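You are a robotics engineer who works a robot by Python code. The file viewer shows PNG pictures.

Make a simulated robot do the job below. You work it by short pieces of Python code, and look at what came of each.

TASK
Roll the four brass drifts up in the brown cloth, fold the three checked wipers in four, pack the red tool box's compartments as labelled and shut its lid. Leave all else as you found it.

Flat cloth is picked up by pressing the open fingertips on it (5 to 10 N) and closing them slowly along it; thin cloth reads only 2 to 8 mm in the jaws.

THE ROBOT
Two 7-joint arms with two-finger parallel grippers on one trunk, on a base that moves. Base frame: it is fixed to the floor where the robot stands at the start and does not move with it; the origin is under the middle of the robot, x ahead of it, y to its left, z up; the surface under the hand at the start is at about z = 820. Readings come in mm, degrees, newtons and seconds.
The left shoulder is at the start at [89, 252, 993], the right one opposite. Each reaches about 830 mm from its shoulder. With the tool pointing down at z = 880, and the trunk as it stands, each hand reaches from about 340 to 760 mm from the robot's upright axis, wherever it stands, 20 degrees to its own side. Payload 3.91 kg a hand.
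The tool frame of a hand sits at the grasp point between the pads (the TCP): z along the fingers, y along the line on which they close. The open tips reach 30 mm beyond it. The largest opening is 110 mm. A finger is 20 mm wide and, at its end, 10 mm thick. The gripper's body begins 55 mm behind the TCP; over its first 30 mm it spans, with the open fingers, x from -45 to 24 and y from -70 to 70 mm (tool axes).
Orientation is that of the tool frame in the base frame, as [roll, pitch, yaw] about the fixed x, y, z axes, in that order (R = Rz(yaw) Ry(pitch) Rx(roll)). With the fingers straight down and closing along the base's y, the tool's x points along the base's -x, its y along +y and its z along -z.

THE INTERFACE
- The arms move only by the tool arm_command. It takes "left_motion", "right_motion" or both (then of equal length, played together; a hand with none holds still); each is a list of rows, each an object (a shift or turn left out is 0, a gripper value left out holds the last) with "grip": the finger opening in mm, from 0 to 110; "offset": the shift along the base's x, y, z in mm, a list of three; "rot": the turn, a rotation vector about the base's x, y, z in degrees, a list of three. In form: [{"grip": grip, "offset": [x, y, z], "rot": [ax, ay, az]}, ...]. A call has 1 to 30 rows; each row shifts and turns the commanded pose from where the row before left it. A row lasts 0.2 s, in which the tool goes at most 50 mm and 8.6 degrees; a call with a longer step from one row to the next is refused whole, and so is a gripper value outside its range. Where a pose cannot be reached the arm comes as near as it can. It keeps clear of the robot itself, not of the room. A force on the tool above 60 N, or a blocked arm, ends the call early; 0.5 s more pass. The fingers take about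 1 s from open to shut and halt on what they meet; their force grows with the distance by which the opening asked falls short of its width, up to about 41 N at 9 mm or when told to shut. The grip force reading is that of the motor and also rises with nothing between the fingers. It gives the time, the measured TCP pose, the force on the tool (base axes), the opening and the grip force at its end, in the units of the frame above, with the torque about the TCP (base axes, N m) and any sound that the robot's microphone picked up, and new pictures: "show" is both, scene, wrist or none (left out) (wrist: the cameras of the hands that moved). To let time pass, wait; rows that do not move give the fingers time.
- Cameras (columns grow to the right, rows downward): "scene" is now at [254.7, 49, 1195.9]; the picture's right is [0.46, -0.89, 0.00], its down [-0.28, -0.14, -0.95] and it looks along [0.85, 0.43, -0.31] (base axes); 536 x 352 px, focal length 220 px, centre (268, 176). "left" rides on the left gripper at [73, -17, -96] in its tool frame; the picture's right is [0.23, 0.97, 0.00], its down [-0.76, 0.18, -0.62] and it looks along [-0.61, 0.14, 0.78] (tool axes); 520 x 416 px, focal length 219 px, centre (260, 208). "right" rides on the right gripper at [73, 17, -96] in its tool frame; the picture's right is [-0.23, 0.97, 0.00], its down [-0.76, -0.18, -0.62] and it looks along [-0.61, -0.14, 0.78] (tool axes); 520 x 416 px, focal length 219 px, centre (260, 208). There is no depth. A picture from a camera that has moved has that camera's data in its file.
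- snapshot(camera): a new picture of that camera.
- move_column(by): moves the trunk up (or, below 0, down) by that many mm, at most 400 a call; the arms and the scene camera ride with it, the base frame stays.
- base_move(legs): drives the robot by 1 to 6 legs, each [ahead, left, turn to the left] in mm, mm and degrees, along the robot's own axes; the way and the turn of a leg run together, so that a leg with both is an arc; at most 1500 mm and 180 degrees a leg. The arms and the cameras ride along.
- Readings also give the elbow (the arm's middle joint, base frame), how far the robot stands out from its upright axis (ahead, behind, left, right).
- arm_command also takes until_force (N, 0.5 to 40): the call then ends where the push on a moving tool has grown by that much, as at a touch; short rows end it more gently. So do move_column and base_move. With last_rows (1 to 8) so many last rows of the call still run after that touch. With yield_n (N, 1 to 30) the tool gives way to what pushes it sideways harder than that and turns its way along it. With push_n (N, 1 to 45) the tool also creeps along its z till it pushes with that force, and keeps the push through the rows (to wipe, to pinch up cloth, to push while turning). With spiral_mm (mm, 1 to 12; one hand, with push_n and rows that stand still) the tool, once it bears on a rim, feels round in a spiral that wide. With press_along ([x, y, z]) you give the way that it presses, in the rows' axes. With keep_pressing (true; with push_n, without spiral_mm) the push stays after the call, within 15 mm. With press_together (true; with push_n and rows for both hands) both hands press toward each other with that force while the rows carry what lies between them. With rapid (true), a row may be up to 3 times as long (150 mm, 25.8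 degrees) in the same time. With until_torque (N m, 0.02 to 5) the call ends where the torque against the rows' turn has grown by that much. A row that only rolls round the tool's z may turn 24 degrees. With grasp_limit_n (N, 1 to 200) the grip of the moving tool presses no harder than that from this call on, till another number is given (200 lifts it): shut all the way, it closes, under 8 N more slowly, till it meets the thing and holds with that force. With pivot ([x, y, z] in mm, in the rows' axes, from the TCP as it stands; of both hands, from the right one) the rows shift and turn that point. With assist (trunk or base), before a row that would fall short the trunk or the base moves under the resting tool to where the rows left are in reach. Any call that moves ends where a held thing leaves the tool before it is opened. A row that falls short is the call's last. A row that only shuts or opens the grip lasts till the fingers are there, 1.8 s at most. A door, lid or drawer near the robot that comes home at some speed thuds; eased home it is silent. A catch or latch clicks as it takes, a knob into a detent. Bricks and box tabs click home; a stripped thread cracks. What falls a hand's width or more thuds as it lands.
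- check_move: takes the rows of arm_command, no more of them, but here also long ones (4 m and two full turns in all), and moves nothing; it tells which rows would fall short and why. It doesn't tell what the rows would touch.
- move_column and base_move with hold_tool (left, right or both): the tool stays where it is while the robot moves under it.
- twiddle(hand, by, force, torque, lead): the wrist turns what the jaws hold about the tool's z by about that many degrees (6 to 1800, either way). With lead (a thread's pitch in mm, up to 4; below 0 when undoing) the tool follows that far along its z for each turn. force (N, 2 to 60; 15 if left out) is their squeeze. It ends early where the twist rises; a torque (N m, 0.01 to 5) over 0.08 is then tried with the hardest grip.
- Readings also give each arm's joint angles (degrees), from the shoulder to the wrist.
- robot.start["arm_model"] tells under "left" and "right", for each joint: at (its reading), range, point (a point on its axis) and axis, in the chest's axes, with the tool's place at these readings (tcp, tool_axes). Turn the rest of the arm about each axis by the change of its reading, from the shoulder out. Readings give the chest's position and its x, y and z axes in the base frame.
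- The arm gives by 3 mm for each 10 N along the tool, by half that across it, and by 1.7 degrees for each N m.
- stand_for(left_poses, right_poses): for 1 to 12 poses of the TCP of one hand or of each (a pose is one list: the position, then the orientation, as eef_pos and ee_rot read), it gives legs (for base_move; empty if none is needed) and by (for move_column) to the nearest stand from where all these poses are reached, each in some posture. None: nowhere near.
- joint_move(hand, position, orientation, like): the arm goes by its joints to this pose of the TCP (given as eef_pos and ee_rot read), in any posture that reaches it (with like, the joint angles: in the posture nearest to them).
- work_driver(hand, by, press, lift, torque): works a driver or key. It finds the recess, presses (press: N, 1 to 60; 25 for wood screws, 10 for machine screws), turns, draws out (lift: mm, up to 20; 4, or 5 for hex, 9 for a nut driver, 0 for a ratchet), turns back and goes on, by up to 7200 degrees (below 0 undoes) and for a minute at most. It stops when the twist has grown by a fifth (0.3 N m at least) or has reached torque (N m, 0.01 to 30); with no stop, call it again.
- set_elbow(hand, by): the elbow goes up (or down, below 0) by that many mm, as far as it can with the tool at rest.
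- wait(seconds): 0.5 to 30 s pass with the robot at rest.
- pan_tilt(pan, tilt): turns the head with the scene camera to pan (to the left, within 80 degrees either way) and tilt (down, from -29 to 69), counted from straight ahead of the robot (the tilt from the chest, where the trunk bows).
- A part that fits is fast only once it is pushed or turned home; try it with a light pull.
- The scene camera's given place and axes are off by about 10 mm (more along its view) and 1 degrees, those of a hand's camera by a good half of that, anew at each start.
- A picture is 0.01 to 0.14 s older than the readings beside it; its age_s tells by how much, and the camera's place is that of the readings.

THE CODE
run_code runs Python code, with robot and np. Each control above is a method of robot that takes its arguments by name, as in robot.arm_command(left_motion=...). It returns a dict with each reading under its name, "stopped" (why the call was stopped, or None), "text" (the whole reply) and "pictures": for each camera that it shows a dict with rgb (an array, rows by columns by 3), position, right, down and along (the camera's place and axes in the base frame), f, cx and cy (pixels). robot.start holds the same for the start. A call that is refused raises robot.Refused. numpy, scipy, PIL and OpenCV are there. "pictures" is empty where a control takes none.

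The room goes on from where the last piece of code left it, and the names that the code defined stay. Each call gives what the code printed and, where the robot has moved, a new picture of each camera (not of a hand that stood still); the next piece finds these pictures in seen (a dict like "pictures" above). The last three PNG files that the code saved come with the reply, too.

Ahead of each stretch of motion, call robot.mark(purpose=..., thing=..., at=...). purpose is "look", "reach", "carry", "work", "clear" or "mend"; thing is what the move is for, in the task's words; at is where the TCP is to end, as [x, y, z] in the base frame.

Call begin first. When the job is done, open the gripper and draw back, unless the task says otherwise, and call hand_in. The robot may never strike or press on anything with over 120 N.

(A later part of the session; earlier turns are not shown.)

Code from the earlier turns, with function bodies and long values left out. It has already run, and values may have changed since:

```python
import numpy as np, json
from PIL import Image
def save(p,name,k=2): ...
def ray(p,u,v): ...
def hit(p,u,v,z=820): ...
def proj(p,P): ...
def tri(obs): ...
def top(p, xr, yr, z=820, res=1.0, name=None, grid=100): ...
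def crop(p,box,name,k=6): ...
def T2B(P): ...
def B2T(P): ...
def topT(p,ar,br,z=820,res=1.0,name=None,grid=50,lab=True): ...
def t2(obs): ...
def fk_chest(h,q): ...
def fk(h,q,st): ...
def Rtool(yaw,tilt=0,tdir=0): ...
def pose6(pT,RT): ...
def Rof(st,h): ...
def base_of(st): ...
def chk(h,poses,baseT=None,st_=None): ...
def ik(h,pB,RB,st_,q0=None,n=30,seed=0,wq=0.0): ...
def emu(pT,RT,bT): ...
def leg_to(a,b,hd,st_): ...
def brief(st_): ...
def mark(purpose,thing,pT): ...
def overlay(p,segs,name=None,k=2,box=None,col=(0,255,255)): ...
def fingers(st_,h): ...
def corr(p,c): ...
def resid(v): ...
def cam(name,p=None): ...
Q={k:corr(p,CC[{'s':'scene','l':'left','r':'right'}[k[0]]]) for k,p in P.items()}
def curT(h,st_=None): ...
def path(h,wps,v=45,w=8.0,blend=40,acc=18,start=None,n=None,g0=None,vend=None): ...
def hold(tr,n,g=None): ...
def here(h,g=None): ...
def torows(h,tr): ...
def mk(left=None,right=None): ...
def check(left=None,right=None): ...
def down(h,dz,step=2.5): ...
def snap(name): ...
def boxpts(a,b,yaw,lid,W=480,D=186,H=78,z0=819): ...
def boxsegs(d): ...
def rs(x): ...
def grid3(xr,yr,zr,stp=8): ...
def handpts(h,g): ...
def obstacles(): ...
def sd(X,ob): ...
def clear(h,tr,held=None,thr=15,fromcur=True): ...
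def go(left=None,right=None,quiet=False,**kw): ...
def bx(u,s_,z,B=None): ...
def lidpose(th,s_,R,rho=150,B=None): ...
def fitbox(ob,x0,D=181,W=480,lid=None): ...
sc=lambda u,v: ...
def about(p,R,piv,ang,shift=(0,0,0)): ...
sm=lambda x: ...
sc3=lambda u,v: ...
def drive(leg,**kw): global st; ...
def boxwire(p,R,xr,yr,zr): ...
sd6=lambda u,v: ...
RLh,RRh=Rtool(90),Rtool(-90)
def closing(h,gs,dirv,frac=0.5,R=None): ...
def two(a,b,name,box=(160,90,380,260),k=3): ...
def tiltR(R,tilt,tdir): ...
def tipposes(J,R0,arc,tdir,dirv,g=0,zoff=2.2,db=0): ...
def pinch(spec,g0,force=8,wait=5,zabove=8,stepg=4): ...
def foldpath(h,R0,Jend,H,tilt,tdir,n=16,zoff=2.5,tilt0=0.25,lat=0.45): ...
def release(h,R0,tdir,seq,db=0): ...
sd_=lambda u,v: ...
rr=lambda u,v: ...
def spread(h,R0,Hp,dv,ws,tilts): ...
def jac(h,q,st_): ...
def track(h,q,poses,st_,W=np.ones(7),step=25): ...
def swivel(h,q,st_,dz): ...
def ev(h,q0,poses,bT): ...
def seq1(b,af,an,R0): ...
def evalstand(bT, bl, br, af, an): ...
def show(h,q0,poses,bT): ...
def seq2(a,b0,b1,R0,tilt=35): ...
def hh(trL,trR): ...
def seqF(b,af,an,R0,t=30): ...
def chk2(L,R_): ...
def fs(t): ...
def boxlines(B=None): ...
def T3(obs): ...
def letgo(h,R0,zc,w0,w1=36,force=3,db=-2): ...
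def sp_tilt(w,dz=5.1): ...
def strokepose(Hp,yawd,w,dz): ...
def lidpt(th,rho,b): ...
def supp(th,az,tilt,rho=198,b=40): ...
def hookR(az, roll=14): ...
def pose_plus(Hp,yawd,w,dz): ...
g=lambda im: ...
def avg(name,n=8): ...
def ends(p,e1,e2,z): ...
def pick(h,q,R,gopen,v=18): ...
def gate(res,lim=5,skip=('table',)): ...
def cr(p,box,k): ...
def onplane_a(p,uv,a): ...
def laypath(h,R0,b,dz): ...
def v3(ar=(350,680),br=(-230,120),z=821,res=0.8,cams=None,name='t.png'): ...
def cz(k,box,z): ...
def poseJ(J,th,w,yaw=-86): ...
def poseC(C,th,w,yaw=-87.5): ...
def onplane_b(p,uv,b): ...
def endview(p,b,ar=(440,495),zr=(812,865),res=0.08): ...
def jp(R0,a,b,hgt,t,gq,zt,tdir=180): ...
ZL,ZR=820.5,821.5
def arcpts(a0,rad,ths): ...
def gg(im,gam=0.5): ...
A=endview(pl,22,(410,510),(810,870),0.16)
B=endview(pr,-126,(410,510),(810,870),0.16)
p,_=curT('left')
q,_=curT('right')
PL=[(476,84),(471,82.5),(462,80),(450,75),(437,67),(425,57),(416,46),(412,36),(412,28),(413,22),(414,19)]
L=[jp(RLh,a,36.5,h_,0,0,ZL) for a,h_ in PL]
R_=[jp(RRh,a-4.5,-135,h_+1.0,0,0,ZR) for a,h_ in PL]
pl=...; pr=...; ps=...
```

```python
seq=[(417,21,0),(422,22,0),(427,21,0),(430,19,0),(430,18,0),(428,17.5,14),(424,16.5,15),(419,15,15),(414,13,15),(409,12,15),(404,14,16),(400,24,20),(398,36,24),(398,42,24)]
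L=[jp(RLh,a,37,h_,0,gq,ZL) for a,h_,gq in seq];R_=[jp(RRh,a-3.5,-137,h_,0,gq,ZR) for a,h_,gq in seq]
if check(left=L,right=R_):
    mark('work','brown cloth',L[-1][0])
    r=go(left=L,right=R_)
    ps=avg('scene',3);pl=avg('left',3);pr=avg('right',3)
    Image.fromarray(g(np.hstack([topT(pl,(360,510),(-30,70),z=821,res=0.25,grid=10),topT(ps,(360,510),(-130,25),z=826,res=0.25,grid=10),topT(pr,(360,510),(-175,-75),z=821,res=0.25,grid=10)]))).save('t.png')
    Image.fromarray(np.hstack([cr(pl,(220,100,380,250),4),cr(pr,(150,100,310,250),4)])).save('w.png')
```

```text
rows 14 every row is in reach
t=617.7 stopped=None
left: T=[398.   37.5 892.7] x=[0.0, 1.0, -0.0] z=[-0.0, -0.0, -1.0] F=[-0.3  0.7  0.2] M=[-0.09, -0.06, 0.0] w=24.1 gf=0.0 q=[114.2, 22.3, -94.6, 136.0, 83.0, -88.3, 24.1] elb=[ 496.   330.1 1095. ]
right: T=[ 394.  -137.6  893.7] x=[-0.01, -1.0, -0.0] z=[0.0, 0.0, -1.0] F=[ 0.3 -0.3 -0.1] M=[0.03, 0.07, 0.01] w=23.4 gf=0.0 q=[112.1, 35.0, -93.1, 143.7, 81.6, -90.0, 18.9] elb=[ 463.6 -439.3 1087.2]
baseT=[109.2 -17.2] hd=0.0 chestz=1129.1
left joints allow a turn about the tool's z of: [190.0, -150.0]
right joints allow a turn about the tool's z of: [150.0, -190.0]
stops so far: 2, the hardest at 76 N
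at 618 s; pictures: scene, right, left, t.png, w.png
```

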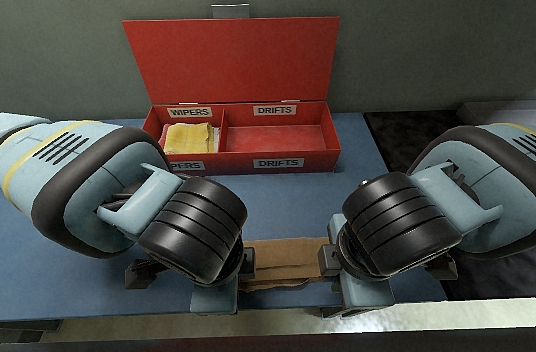

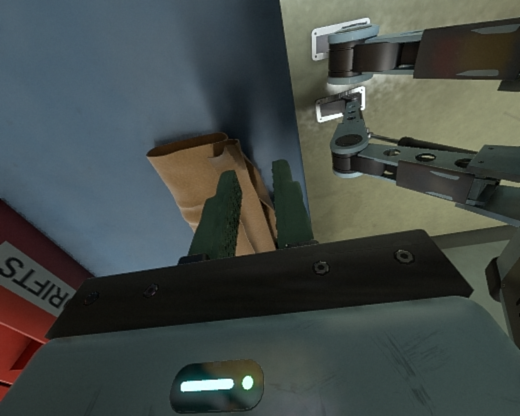

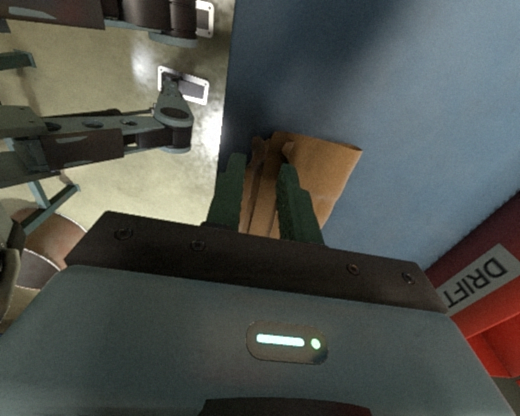

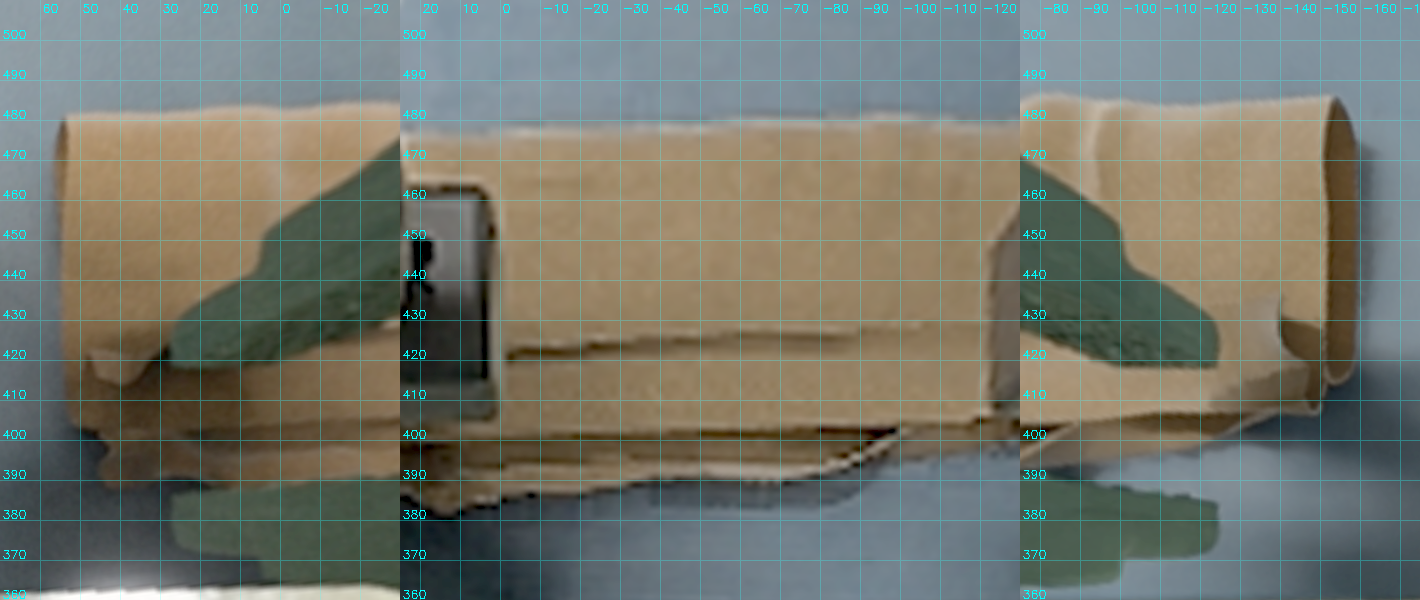

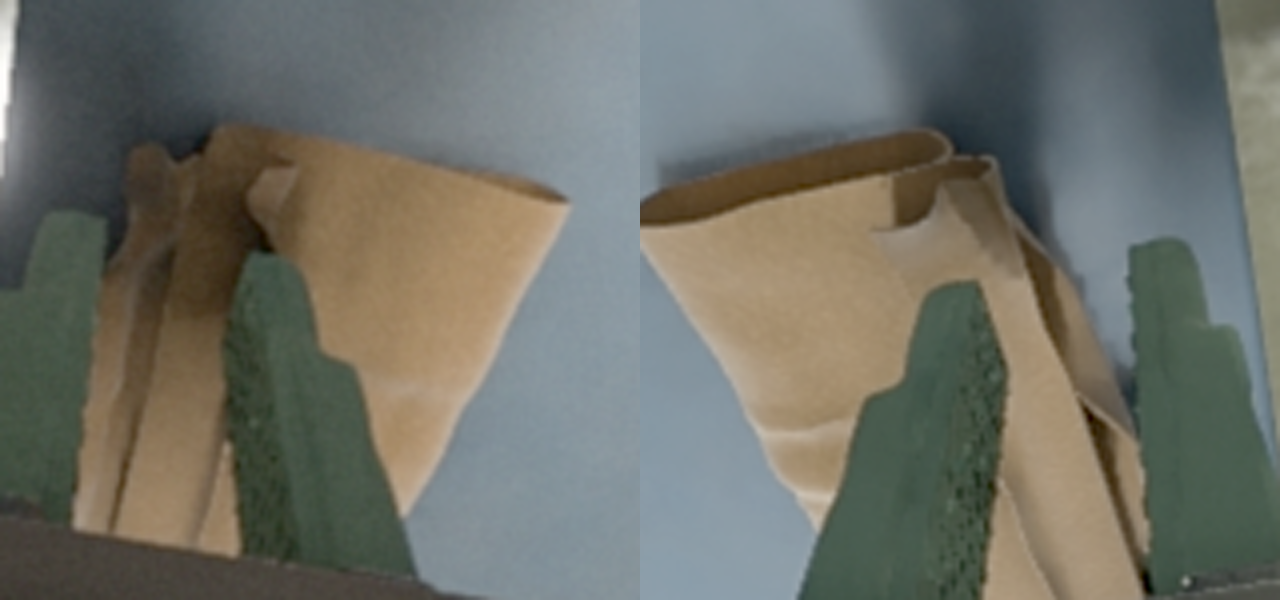

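```python
Q['lA'],Q['rA']=pl,pr
eL=jp(RLh,450,40,34,40,22,ZL);eR=jp(RRh,452,-140,36,40,22,ZR)
L=path('left',[((420,38,897),tiltR(RLh,12,180),23),eL],v=22,w=6,acc=9);R_=path('right',[((418,-138,898),tiltR(RRh,12,180),23),eR],v=22,w=6,acc=9,n=len(L))
L+=hold(L,len(R_)-len(L))
gate(clear('left',L,thr=25));gate(clear('right',R_,thr=25));print(min(hh(L,R_)))
if check(left=L,right=R_):
    mark('mend','far edge of the brown cloth',eL[0])
    r=go(left=L,right=R_)
    ps=avg('scene',4);pl=avg('left',4);pr=avg('right',4)
    Image.fromarray(g(topT(ps,(365,500),(-175,70),z=835,res=0.22,grid=10))).save('t.png')
    Image.fromarray(np.hstack([cr(pl,(170,90,330,240),4),cr(pr,(190,90,350,240),4)])).save('w.png')
```

```text
left clearance: {'fing-table': (23.0, 9)}
right clearance: {}
46
rows 9 every row is in reach
t=619.9 stopped=None
left: T=[469.   39.7 877.5] x=[-0.0, 1.0, 0.0] z=[-0.64, 0.0, -0.77] F=[-0.1  0.9  0.2] M=[-0.08, -0.07, 0.07] w=24.1 gf=0.0 q=[105.2, 22.2, -90.3, 97.8, 116.2, -96.2, -12.8] elb=[ 489.5  329.4 1049.2]
right: T=[ 471.1 -139.4  880.3] x=[0.0, -1.0, 0.0] z=[-0.64, -0.0, -0.77] F=[ 0.4 -0.   0.7] M=[0.0, 0.01, 0.01] w=23.4 gf=0.0 q=[105.8, 31.3, -90.5, 102.6, 116.0, -98.4, -17.2] elb=[ 468.7 -419.8 1056.1]
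baseT=[109.1 -17.3] hd=0.0 chestz=1129.7
left joints allow a turn about the tool's z of: [160.0, -220.0]
right joints allow a turn about the tool's z of: [220.0, -160.0]
stops so far: 2, the hardest at 76 N
at 620 s; pictures: scene, right, left, t.png, w.png
```

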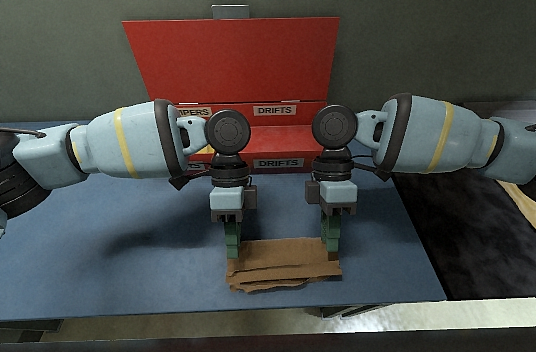

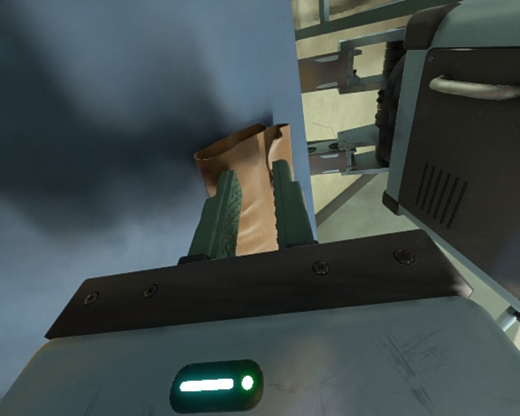

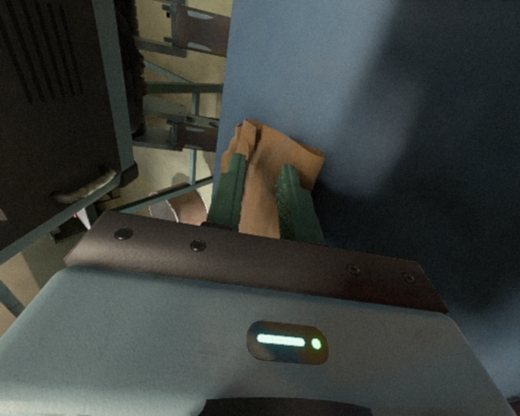

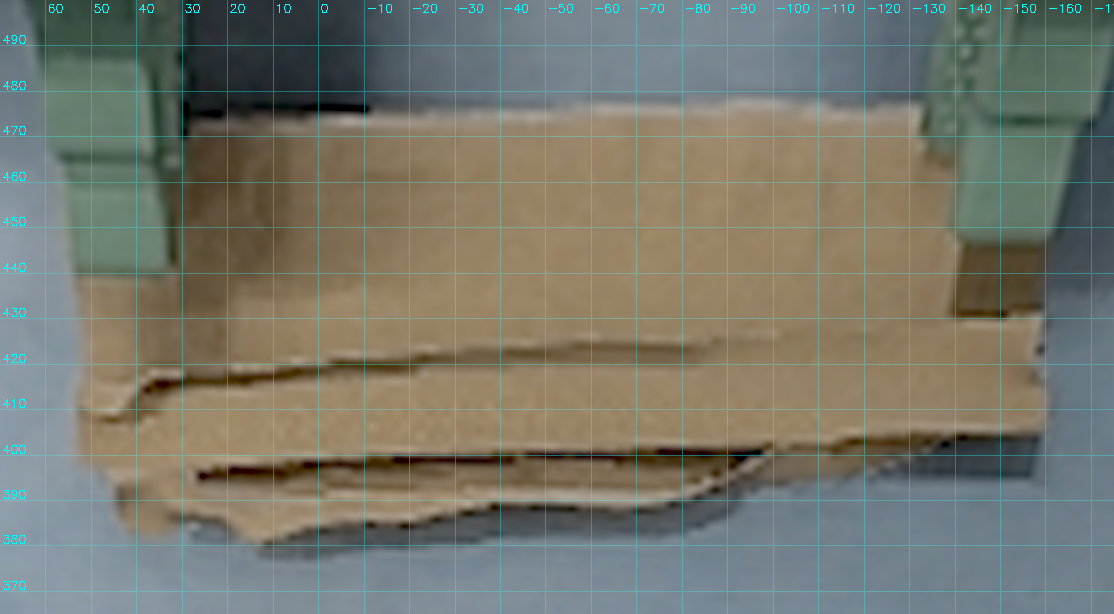

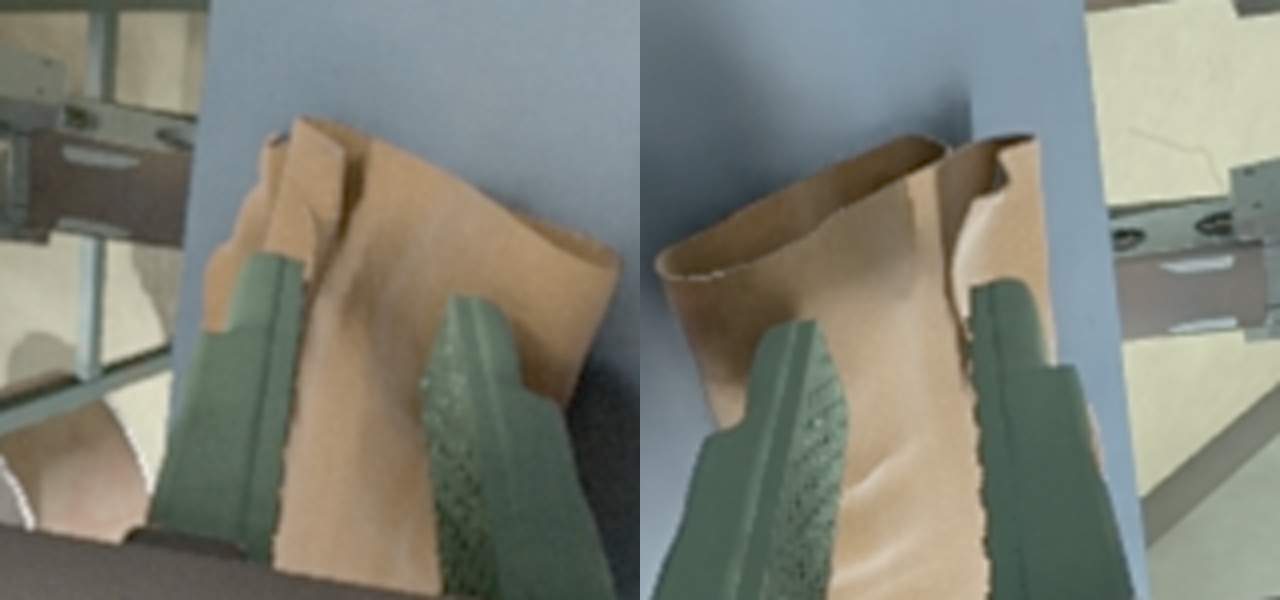

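```python
def rayT(p,u,v):
    o=B2T(p['position']);d=B2T(np.array(p['position'])+ray(p,u,v))-o;return o,d/np.linalg.norm(d)
def rayP(p,P):
    o=B2T(p['position']);d=np.array(P,float)-o;return o,d/np.linalg.norm(d)
def meet(r1,r2):
    (o1,d1),(o2,d2)=r1,r2;t=np.linalg.lstsq(np.stack([d1,-d2],1),o2-o1,rcond=None)[0];A,B=o1+t[0]*d1,o2+t[1]*d2;return ((A+B)/2).round(1),round(float(np.linalg.norm(A-B)),1)
l=lambda x,y:rayT(pl,170+x/4,90+y/4);lA=lambda x,y:rayT(Q['lA'],220+x/4,100+y/4)
rr=lambda x,y:rayT(pr,190+(x-640)/4,90+y/4);rA=lambda x,y:rayT(Q['rA'],150+(x-640)/4,100+y/4)
print('L fold',meet(l(300,118),lA(222,127)))
print('L corner',meet(l(345,150),lA(297,165)))
print('L far fold',meet(l(618,255),lA(570,203)))
print('L near flap corner',meet(l(272,138),lA(145,146)))
print('R fold',meet(rr(1035,137),rA(992,158)))
print('R corner',meet(rr(955,262),rA(872,232)),meet(rr(975,200),rA(872,232)))
print('R notch',meet(rr(1005,182),rA(945,185)))
print('R near fold',meet(rr(945,147),rA(948,150)))
print('R far fold',meet(rr(658,265),rA(640,212)))
Image.fromarray(np.hstack([cr(pl,(215,105,295,185),8),cr(Q['lA'],(240,120,320,200),8)])).save('l.png')
Image.fromarray(np.hstack([cr(pr,(235,110,315,190),8),cr(Q['rA'],(185,120,265,200),8)])).save('r.png')
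```

```text
L fold (array([403.6,  55.1, 829. ]), 1.0)
L corner (array([418.9,  53.9, 832.7]), 3.3)
L far fold (array([475.9,  58.4, 828.6]), 3.8)
L near flap corner (array([390.6,  45.2, 821.5]), 1.0)
R fold (array([ 403.2, -155.6,  841.6]), 2.6)
R corner (array([ 429.3, -145.1,  843. ]), 7.8) (array([ 425.8, -152.3,  849.2]), 0.8)
R notch (array([ 412.9, -151.9,  842. ]), 4.6)
R near fold (array([ 413.5, -155. ,  827.3]), 0.4)
R far fold (array([ 476.7, -158.9,  828.1]), 2.3)
at 620 s; pictures: l.png, r.png
```

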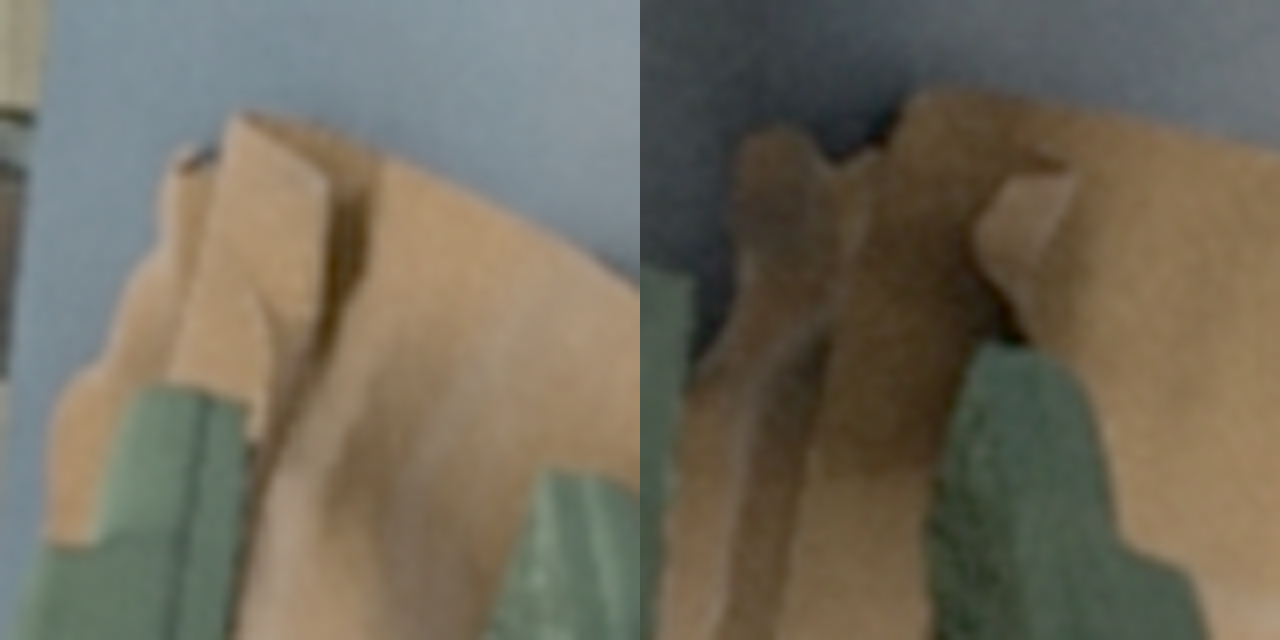

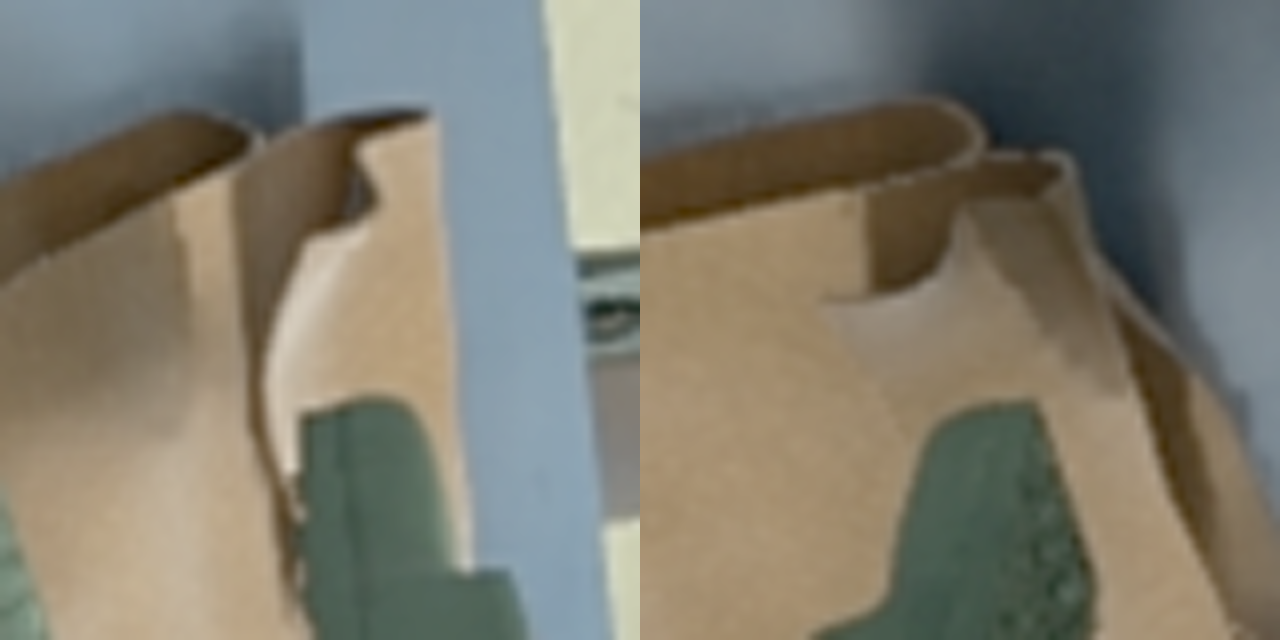

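```python
def ft(R0,a,b,z,t,w,dz,gq=None):
    """pose from the far finger's inner tip edge; the fingers lean toward the robot by t"""
    R=tiltR(R0,t,180);y=R[:,1]*np.sign(R[0,1]);return (np.array([a,b,z+dz])-y*w/2-30*R[:,2],R,float(w) if gq is None else gq)
L=[ft(RLh,a,42,z,t,28,1.5) for a,z,t in [(453,842,37),(446,836,33),(439,830,30),(433,827.5,30),(427,827,30),(421,827,30),(416,827,30),(412,827,30),(410,827,30),(410,827,30)]]
R_=[ft(RRh,a,-141.5,z,t,30,2.5) for a,z,t in [(457,845,39),(451,841,38),(444,838,37),(437,836,36),(430,835,35),(423,835,35),(417,835,35),(413,835,35),(411,835,35),(411,835,35)]]
clear('left',L);clear('right',R_)
if check(left=L,right=R_):
    r=go(left=L,right=R_)
    ps=avg('scene',3);pl=avg('left',3);pr=avg('right',3)
    Image.fromarray(g(topT(ps,(365,500),(-175,70),z=835,res=0.22,grid=10))).save('t.png')
    Image.fromarray(np.hstack([cr(pl,(210,110,320,220),6),cr(pr,(200,110,310,220),6)])).save('w.png')
```

```text
left clearance: {'fing-table': (5.5, 5)}
right clearance: {'fing-table': (13.8, 10)}
rows 10 every row is in reach
t=622.1 stopped=None
left: T=[413.3  42.2 861.3] x=[0.0, 1.0, -0.0] z=[-0.5, -0.0, -0.86] F=[ 0.   1.2 -0.2] M=[-0.13, -0.04, 0.06] w=28.1 gf=0.1 q=[105.4, 25.7, -93.3, 115.4, 106.1, -87.1, -1.2] elb=[ 482.7  349.  1049.1]
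right: T=[ 416.  -141.4  870.5] x=[0.01, -1.0, -0.0] z=[-0.58, -0.0, -0.82] F=[0.8 0.1 0.5] M=[-0.03, 0.06, 0.03] w=30.4 gf=0.2 q=[104.9, 35.5, -92.0, 117.5, 110.6, -91.4, -8.5] elb=[ 456.6 -440.9 1051.9]
baseT=[109.1 -17.3] hd=0.0 chestz=1129.3
left joints allow a turn about the tool's z of: [170.0, -210.0]
right joints allow a turn about the tool's z of: [210.0, -170.0]
stops so far: 2, the hardest at 76 N
at 622 s; pictures: scene, right, left, t.png, w.png
```

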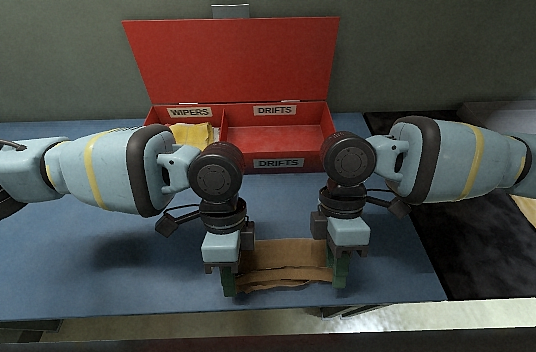

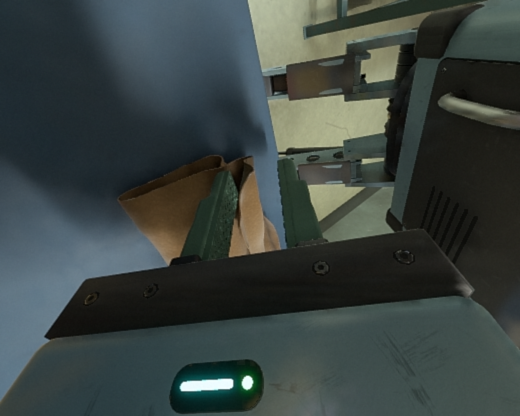

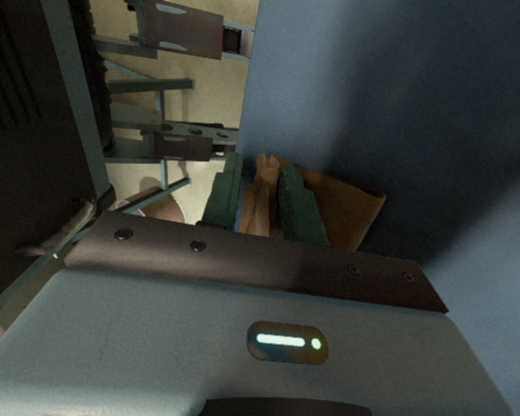

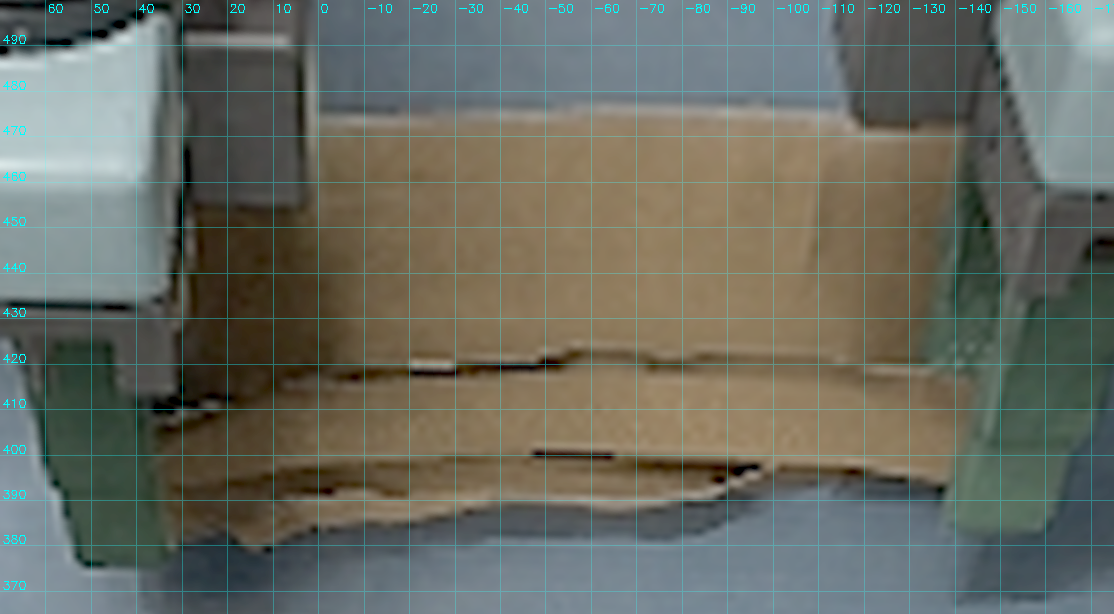

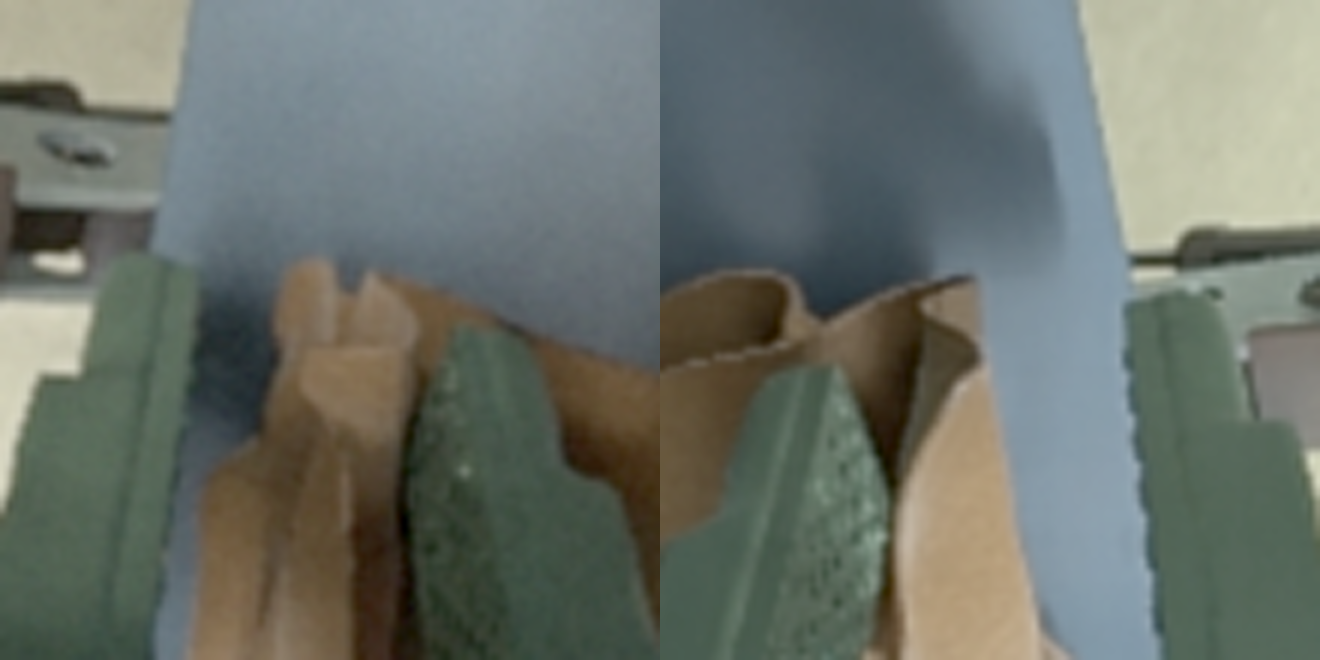

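```python
def tc(R0,a,b,z,t,gq,dz):
    R=tiltR(R0,t,180);return (np.array([a,b,z+dz])-30*R[:,2],R,float(gq))
L=[tc(RLh,a,42,z,t,gq,1.5) for a,z,t,gq in [(397.5,832.5,24,28),(397,831,17,27),(397,829.5,11,23),(397.5,829,10,18),(398,829,10,13),(398,829,10,0),(398,829,10,0),(398,829,10,0)]]
R_=[tc(RRh,a,-141.5,z,t,gq,2.5) for a,z,t,gq in [(398.5,841.5,28,30),(398,839.5,21,29),(398,838,14,24),(398.5,837.5,12,18),(399,837.5,12,13),(399,837.5,12,0),(399,837.5,12,0),(399,837.5,12,0)]]
if check(left=L,right=R_):
    r=go(left=L,right=R_)
    ps=avg('scene',3);pl=avg('left',3);pr=avg('right',3)
    Image.fromarray(np.hstack([cr(pl,(210,110,320,220),6),cr(pr,(200,110,310,220),6)])).save('w.png')
```

```text
rows 8 every row is in reach
t=629.2 stopped=None
left: T=[402.6  42.3 860.2] x=[-0.0, 1.0, -0.0] z=[-0.17, -0.0, -0.99] F=[-0.1  0.7  0.3] M=[-0.08, -0.05, 0.02] w=6.9 gf=13.7 q=[109.5, 25.1, -96.5, 129.6, 86.8, -84.6, 14.8] elb=[ 488.2  345.8 1068.9]
right: T=[ 405.1 -141.6  869.1] x=[-0.0, -1.0, -0.0] z=[-0.21, 0.0, -0.98] F=[ 0.4 -0.1  0.3] M=[-0.01, 0.06, 0.02] w=1.7 gf=41.2 q=[109.0, 37.3, -94.6, 134.4, 89.4, -86.3, 7.0] elb=[ 455.2 -450.  1071.9]
baseT=[109.2 -17.2] hd=0.0 chestz=1129.5
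left joints allow a turn about the tool's z of: [180.0, -160.0]
right joints allow a turn about the tool's z of: [160.0, -180.0]
stops so far: 2, the hardest at 76 N
at 629 s; pictures: scene, right, left, w.png
```

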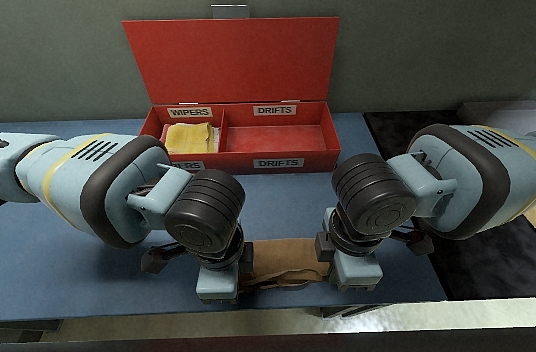

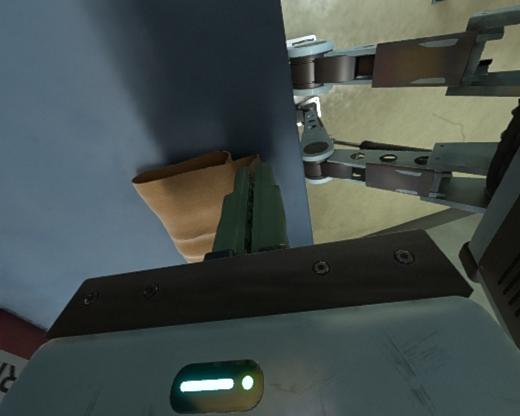

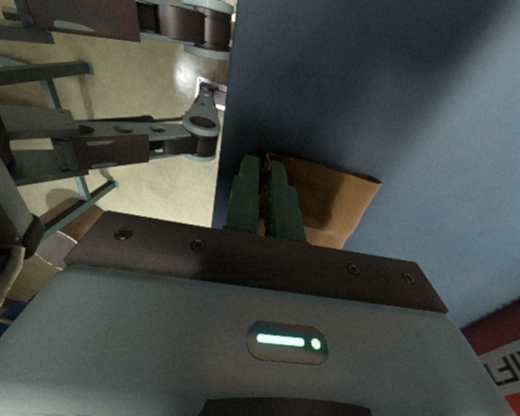

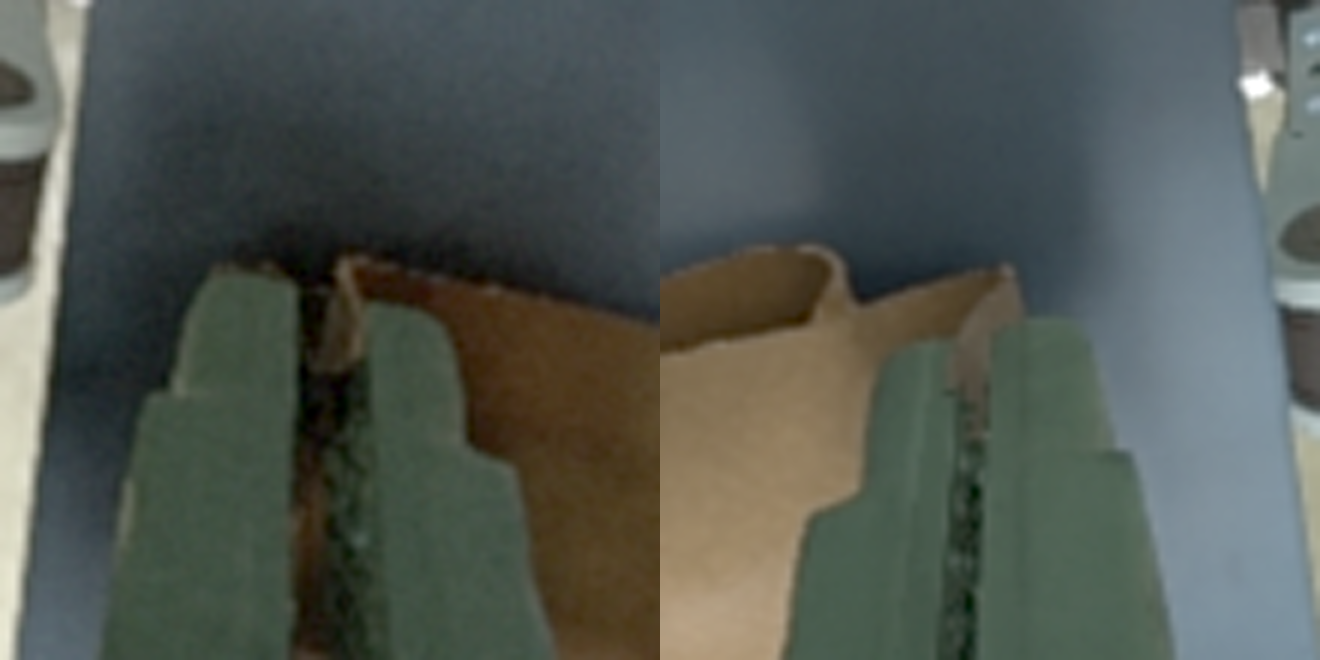

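```python
PL=[(398,15,8),(400,24,6),(406,37,3),(417,52,0),(433,65,0),(452,74,0),(468,77,0),(478,77,0)]
L=[jp(RLh,a,42,h_,t,0,ZL) for a,h_,t in PL];R_=[jp(RRh,a-2,-141,max(h_,h_*0.87+9.5),t,0,ZR) for a,h_,t in PL]
if check(left=L,right=R_):
    mark('mend','brown cloth',L[-1][0])
    r=go(left=L+hold(L,1),right=R_+hold(R_,1))
    ps=avg('scene',4);pl=avg('left',3);pr=avg('right',3)
    Image.fromarray(gg(topT(ps,(365,525),(-175,70),z=828,res=0.22,grid=10),0.6)).save('t.png')
    Image.fromarray(np.hstack([cr(pl,(150,80,310,240),4),cr(pr,(200,80,360,240),4)])).save('w.png')
```

```text
rows 8 every row is in reach
t=631.3 stopped=None
left: T=[478.3  41.7 927.8] x=[-0.0, 1.0, 0.0] z=[-0.0, -0.0, -1.0] F=[-0.4  0.8  0. ] M=[-0.09, -0.09, 0.0] w=6.9 gf=13.9 q=[118.1, 26.0, -90.7, 123.5, 89.8, -89.4, 7.8] elb=[ 489.9  350.6 1121. ]
right: T=[ 475.8 -141.4  929.2] x=[-0.0, -1.0, 0.0] z=[0.0, -0.0, -1.0] F=[-0.1 -0.2 -0.1] M=[0.01, 0.05, 0.02] w=1.7 gf=40.7 q=[116.6, 37.1, -88.8, 129.8, 89.1, -91.1, 2.7] elb=[ 458.7 -449.1 1113.8]
baseT=[109.1 -17.3] hd=0.0 chestz=1130.6
left joints allow a turn about the tool's z of: [180.0, -160.0]
right joints allow a turn about the tool's z of: [170.0, -170.0]
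stops so far: 2, the hardest at 76 N
at 631 s; pictures: scene, right, left, t.png, w.png
```

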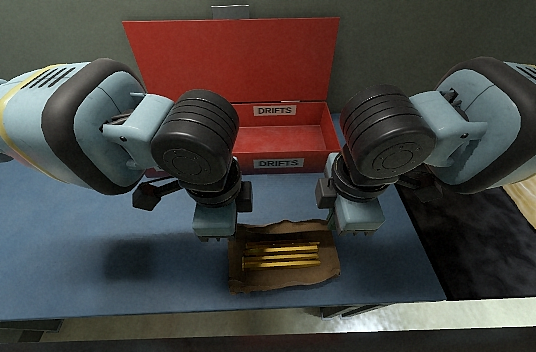

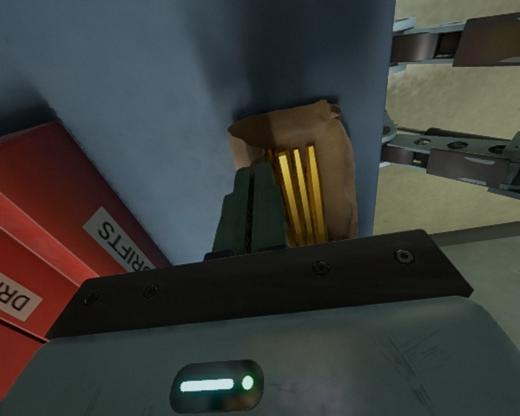

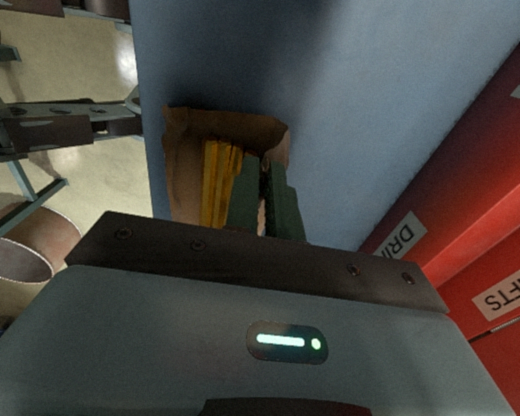

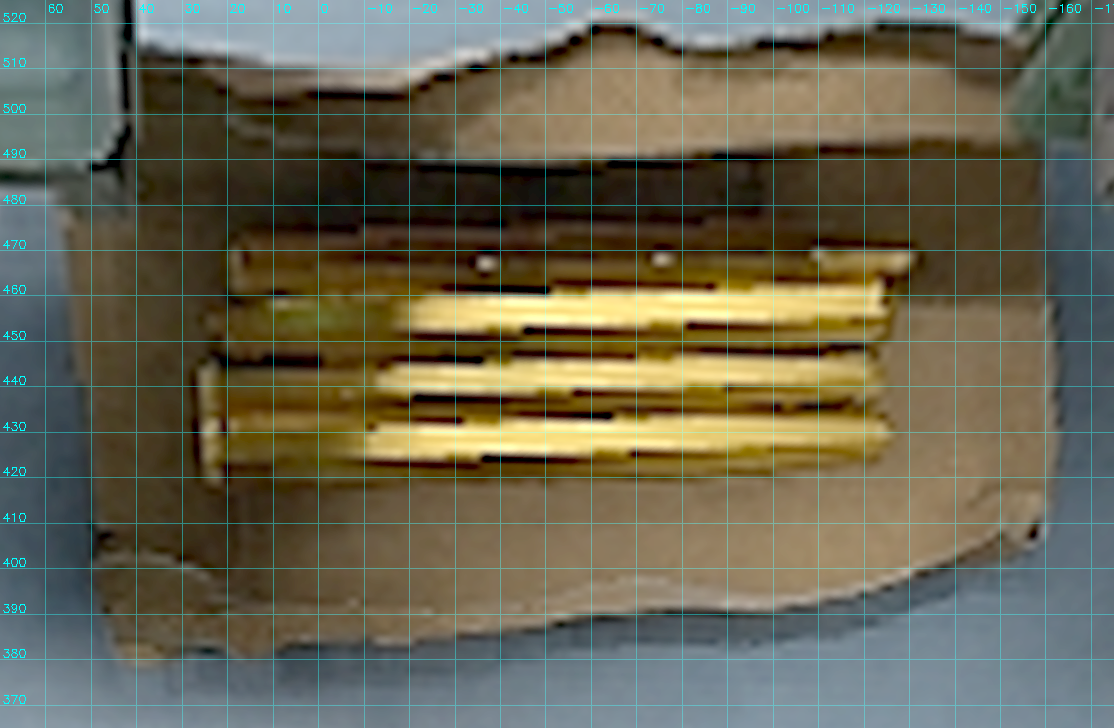

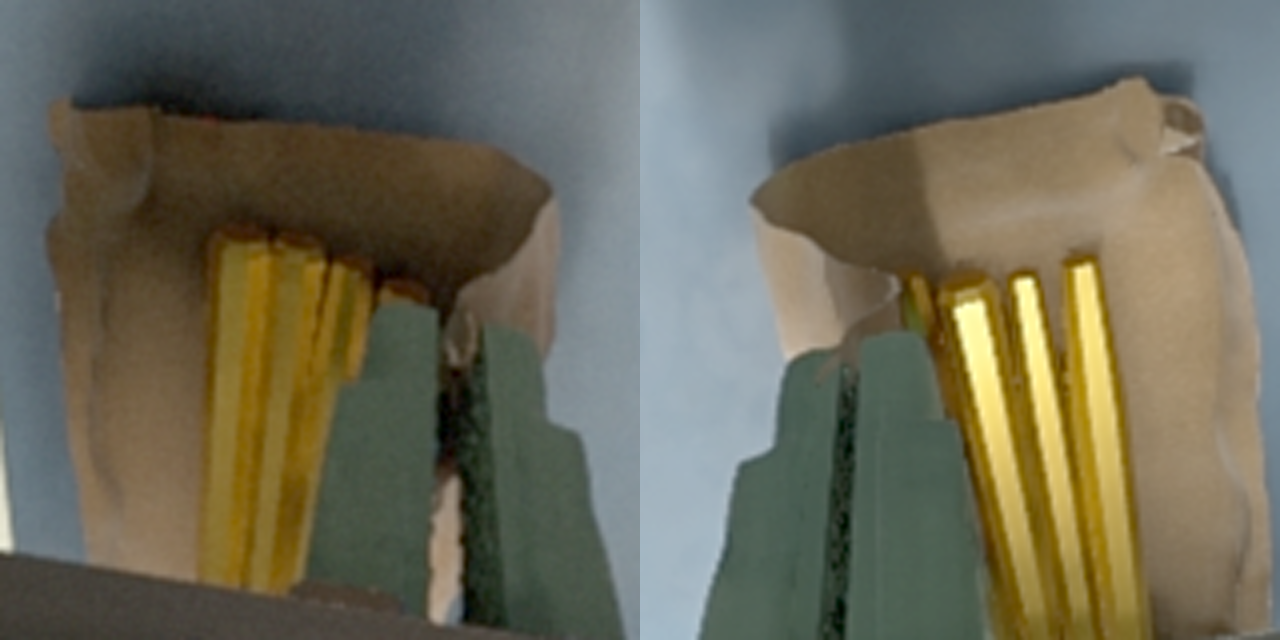

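```python
PL=[(486,76.5,2),(501,73,6),(519,63,12),(536,47,19),(549,30,26),(557,17,32),(562,10.5,35),(567,8.5,35),(572,8,35),(577,8,35),(582,8,35),(586,8,35),(588,8,35)]
L=[jp(RLh,a,42.5,h_,t,0,ZL) for a,h_,t in PL];R_=[jp(RRh,a-4,-142.5,h_,t,0,ZR) for a,h_,t in PL]
gate(clear('left',L,thr=20),lim=8);gate(clear('right',R_,thr=20),lim=8)
if check(left=L,right=R_):
    mark('mend','brown cloth',L[-1][0])
    r=go(left=L+hold(L,1),right=R_+hold(R_,1))
    ps=avg('scene',4);pl=avg('left',3);pr=avg('right',3)
    Image.fromarray(gg(topT(ps,(365,600),(-175,70),z=824,res=0.28,grid=10),0.6)).save('t.png')
```

```text
left clearance: {'fing-front': (5.1, 13), 'fing-table': (4.8, 13), 'body-front': (-1.5, 10), 'body-div': (7.8, 9), 'wrist-div': (18.8, 13), 'cam-front': (18.7, 13), 'cam-div': (19.0, 13)}
Traceback (most recent call last):
  File "code236", line 3, in <module>
    gate(clear('left',L,thr=20),lim=8);gate(clear('right',R_,thr=20),lim=8)
    ~~~~^^^^^^^^^^^^^^^^^^^^^^^^^^^^^^
  File "code163", line 7, in gate
    if m<lim: raise RuntimeError(f'clearance {m}')
              ^^^^^^^^^^^^^^^^^^^^^^^^^^^^^^^^^^^^
RuntimeError: clearance -1.5
at 631 s; pictures: none, as the robot has not moved
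```

```python
PL=[(486,76.5),(501,73),(519,63),(536,47),(549,30),(557,17),(562,9),(567,6),(572,5),(577,5),(582,5),(585,5),(586,5)]
L=[jp(RLh,a,42.5,h_,0,0,ZL) for a,h_ in PL];R_=[jp(RRh,a-4,-142.5,h_,0,0,ZR) for a,h_ in PL]
gate(clear('left',L,thr=20),lim=8);gate(clear('right',R_,thr=20),lim=8)
if check(left=L,right=R_):
    mark('mend','brown cloth',L[-1][0])
    r=go(left=L+hold(L,1),right=R_+hold(R_,1))
    ps=avg('scene',4);pl=avg('left',3);pr=avg('right',3)
    Image.fromarray(gg(topT(ps,(365,620),(-175,70),z=824,res=0.28,grid=10),0.6)).save('t.png')
```

```text
left clearance: {'fing-table': (7.5, 9), 'body-front': (13.5, 12), 'body-div': (19.2, 13)}
right clearance: {'fing-table': (8.5, 9), 'body-front': (15.4, 13)}
rows 13 every row is in reach
t=634.2 stopped=None
left: T=[585.8  42.1 855.4] x=[0.01, 1.0, 0.0] z=[0.0, 0.0, -1.0] F=[-0.9  0.8  0.2] M=[-0.11, -0.06, 0.0] w=6.9 gf=14.1 q=[112.2, 22.9, -95.3, 100.5, 82.8, -83.7, -12.0] elb=[ 494.3  334.  1083.9]
right: T=[ 582.1 -141.4  855.7] x=[-0.0, -1.0, -0.01] z=[-0.0, 0.01, -1.0] F=[ 0.1 -0.  -0.2] M=[-0.03, 0.11, 0.02] w=1.7 gf=40.9 q=[110.4, 32.8, -93.0, 106.2, 81.8, -84.7, -16.2] elb=[ 469.1 -427.3 1078. ]
baseT=[109.1 -17.3] hd=0.0 chestz=1129.3
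left joints allow a turn about the tool's z of: [160.0, -190.0]
right joints allow a turn about the tool's z of: [190.0, -150.0]
stops so far: 2, the hardest at 76 N
at 634 s; pictures: scene, right, left, t.png
```

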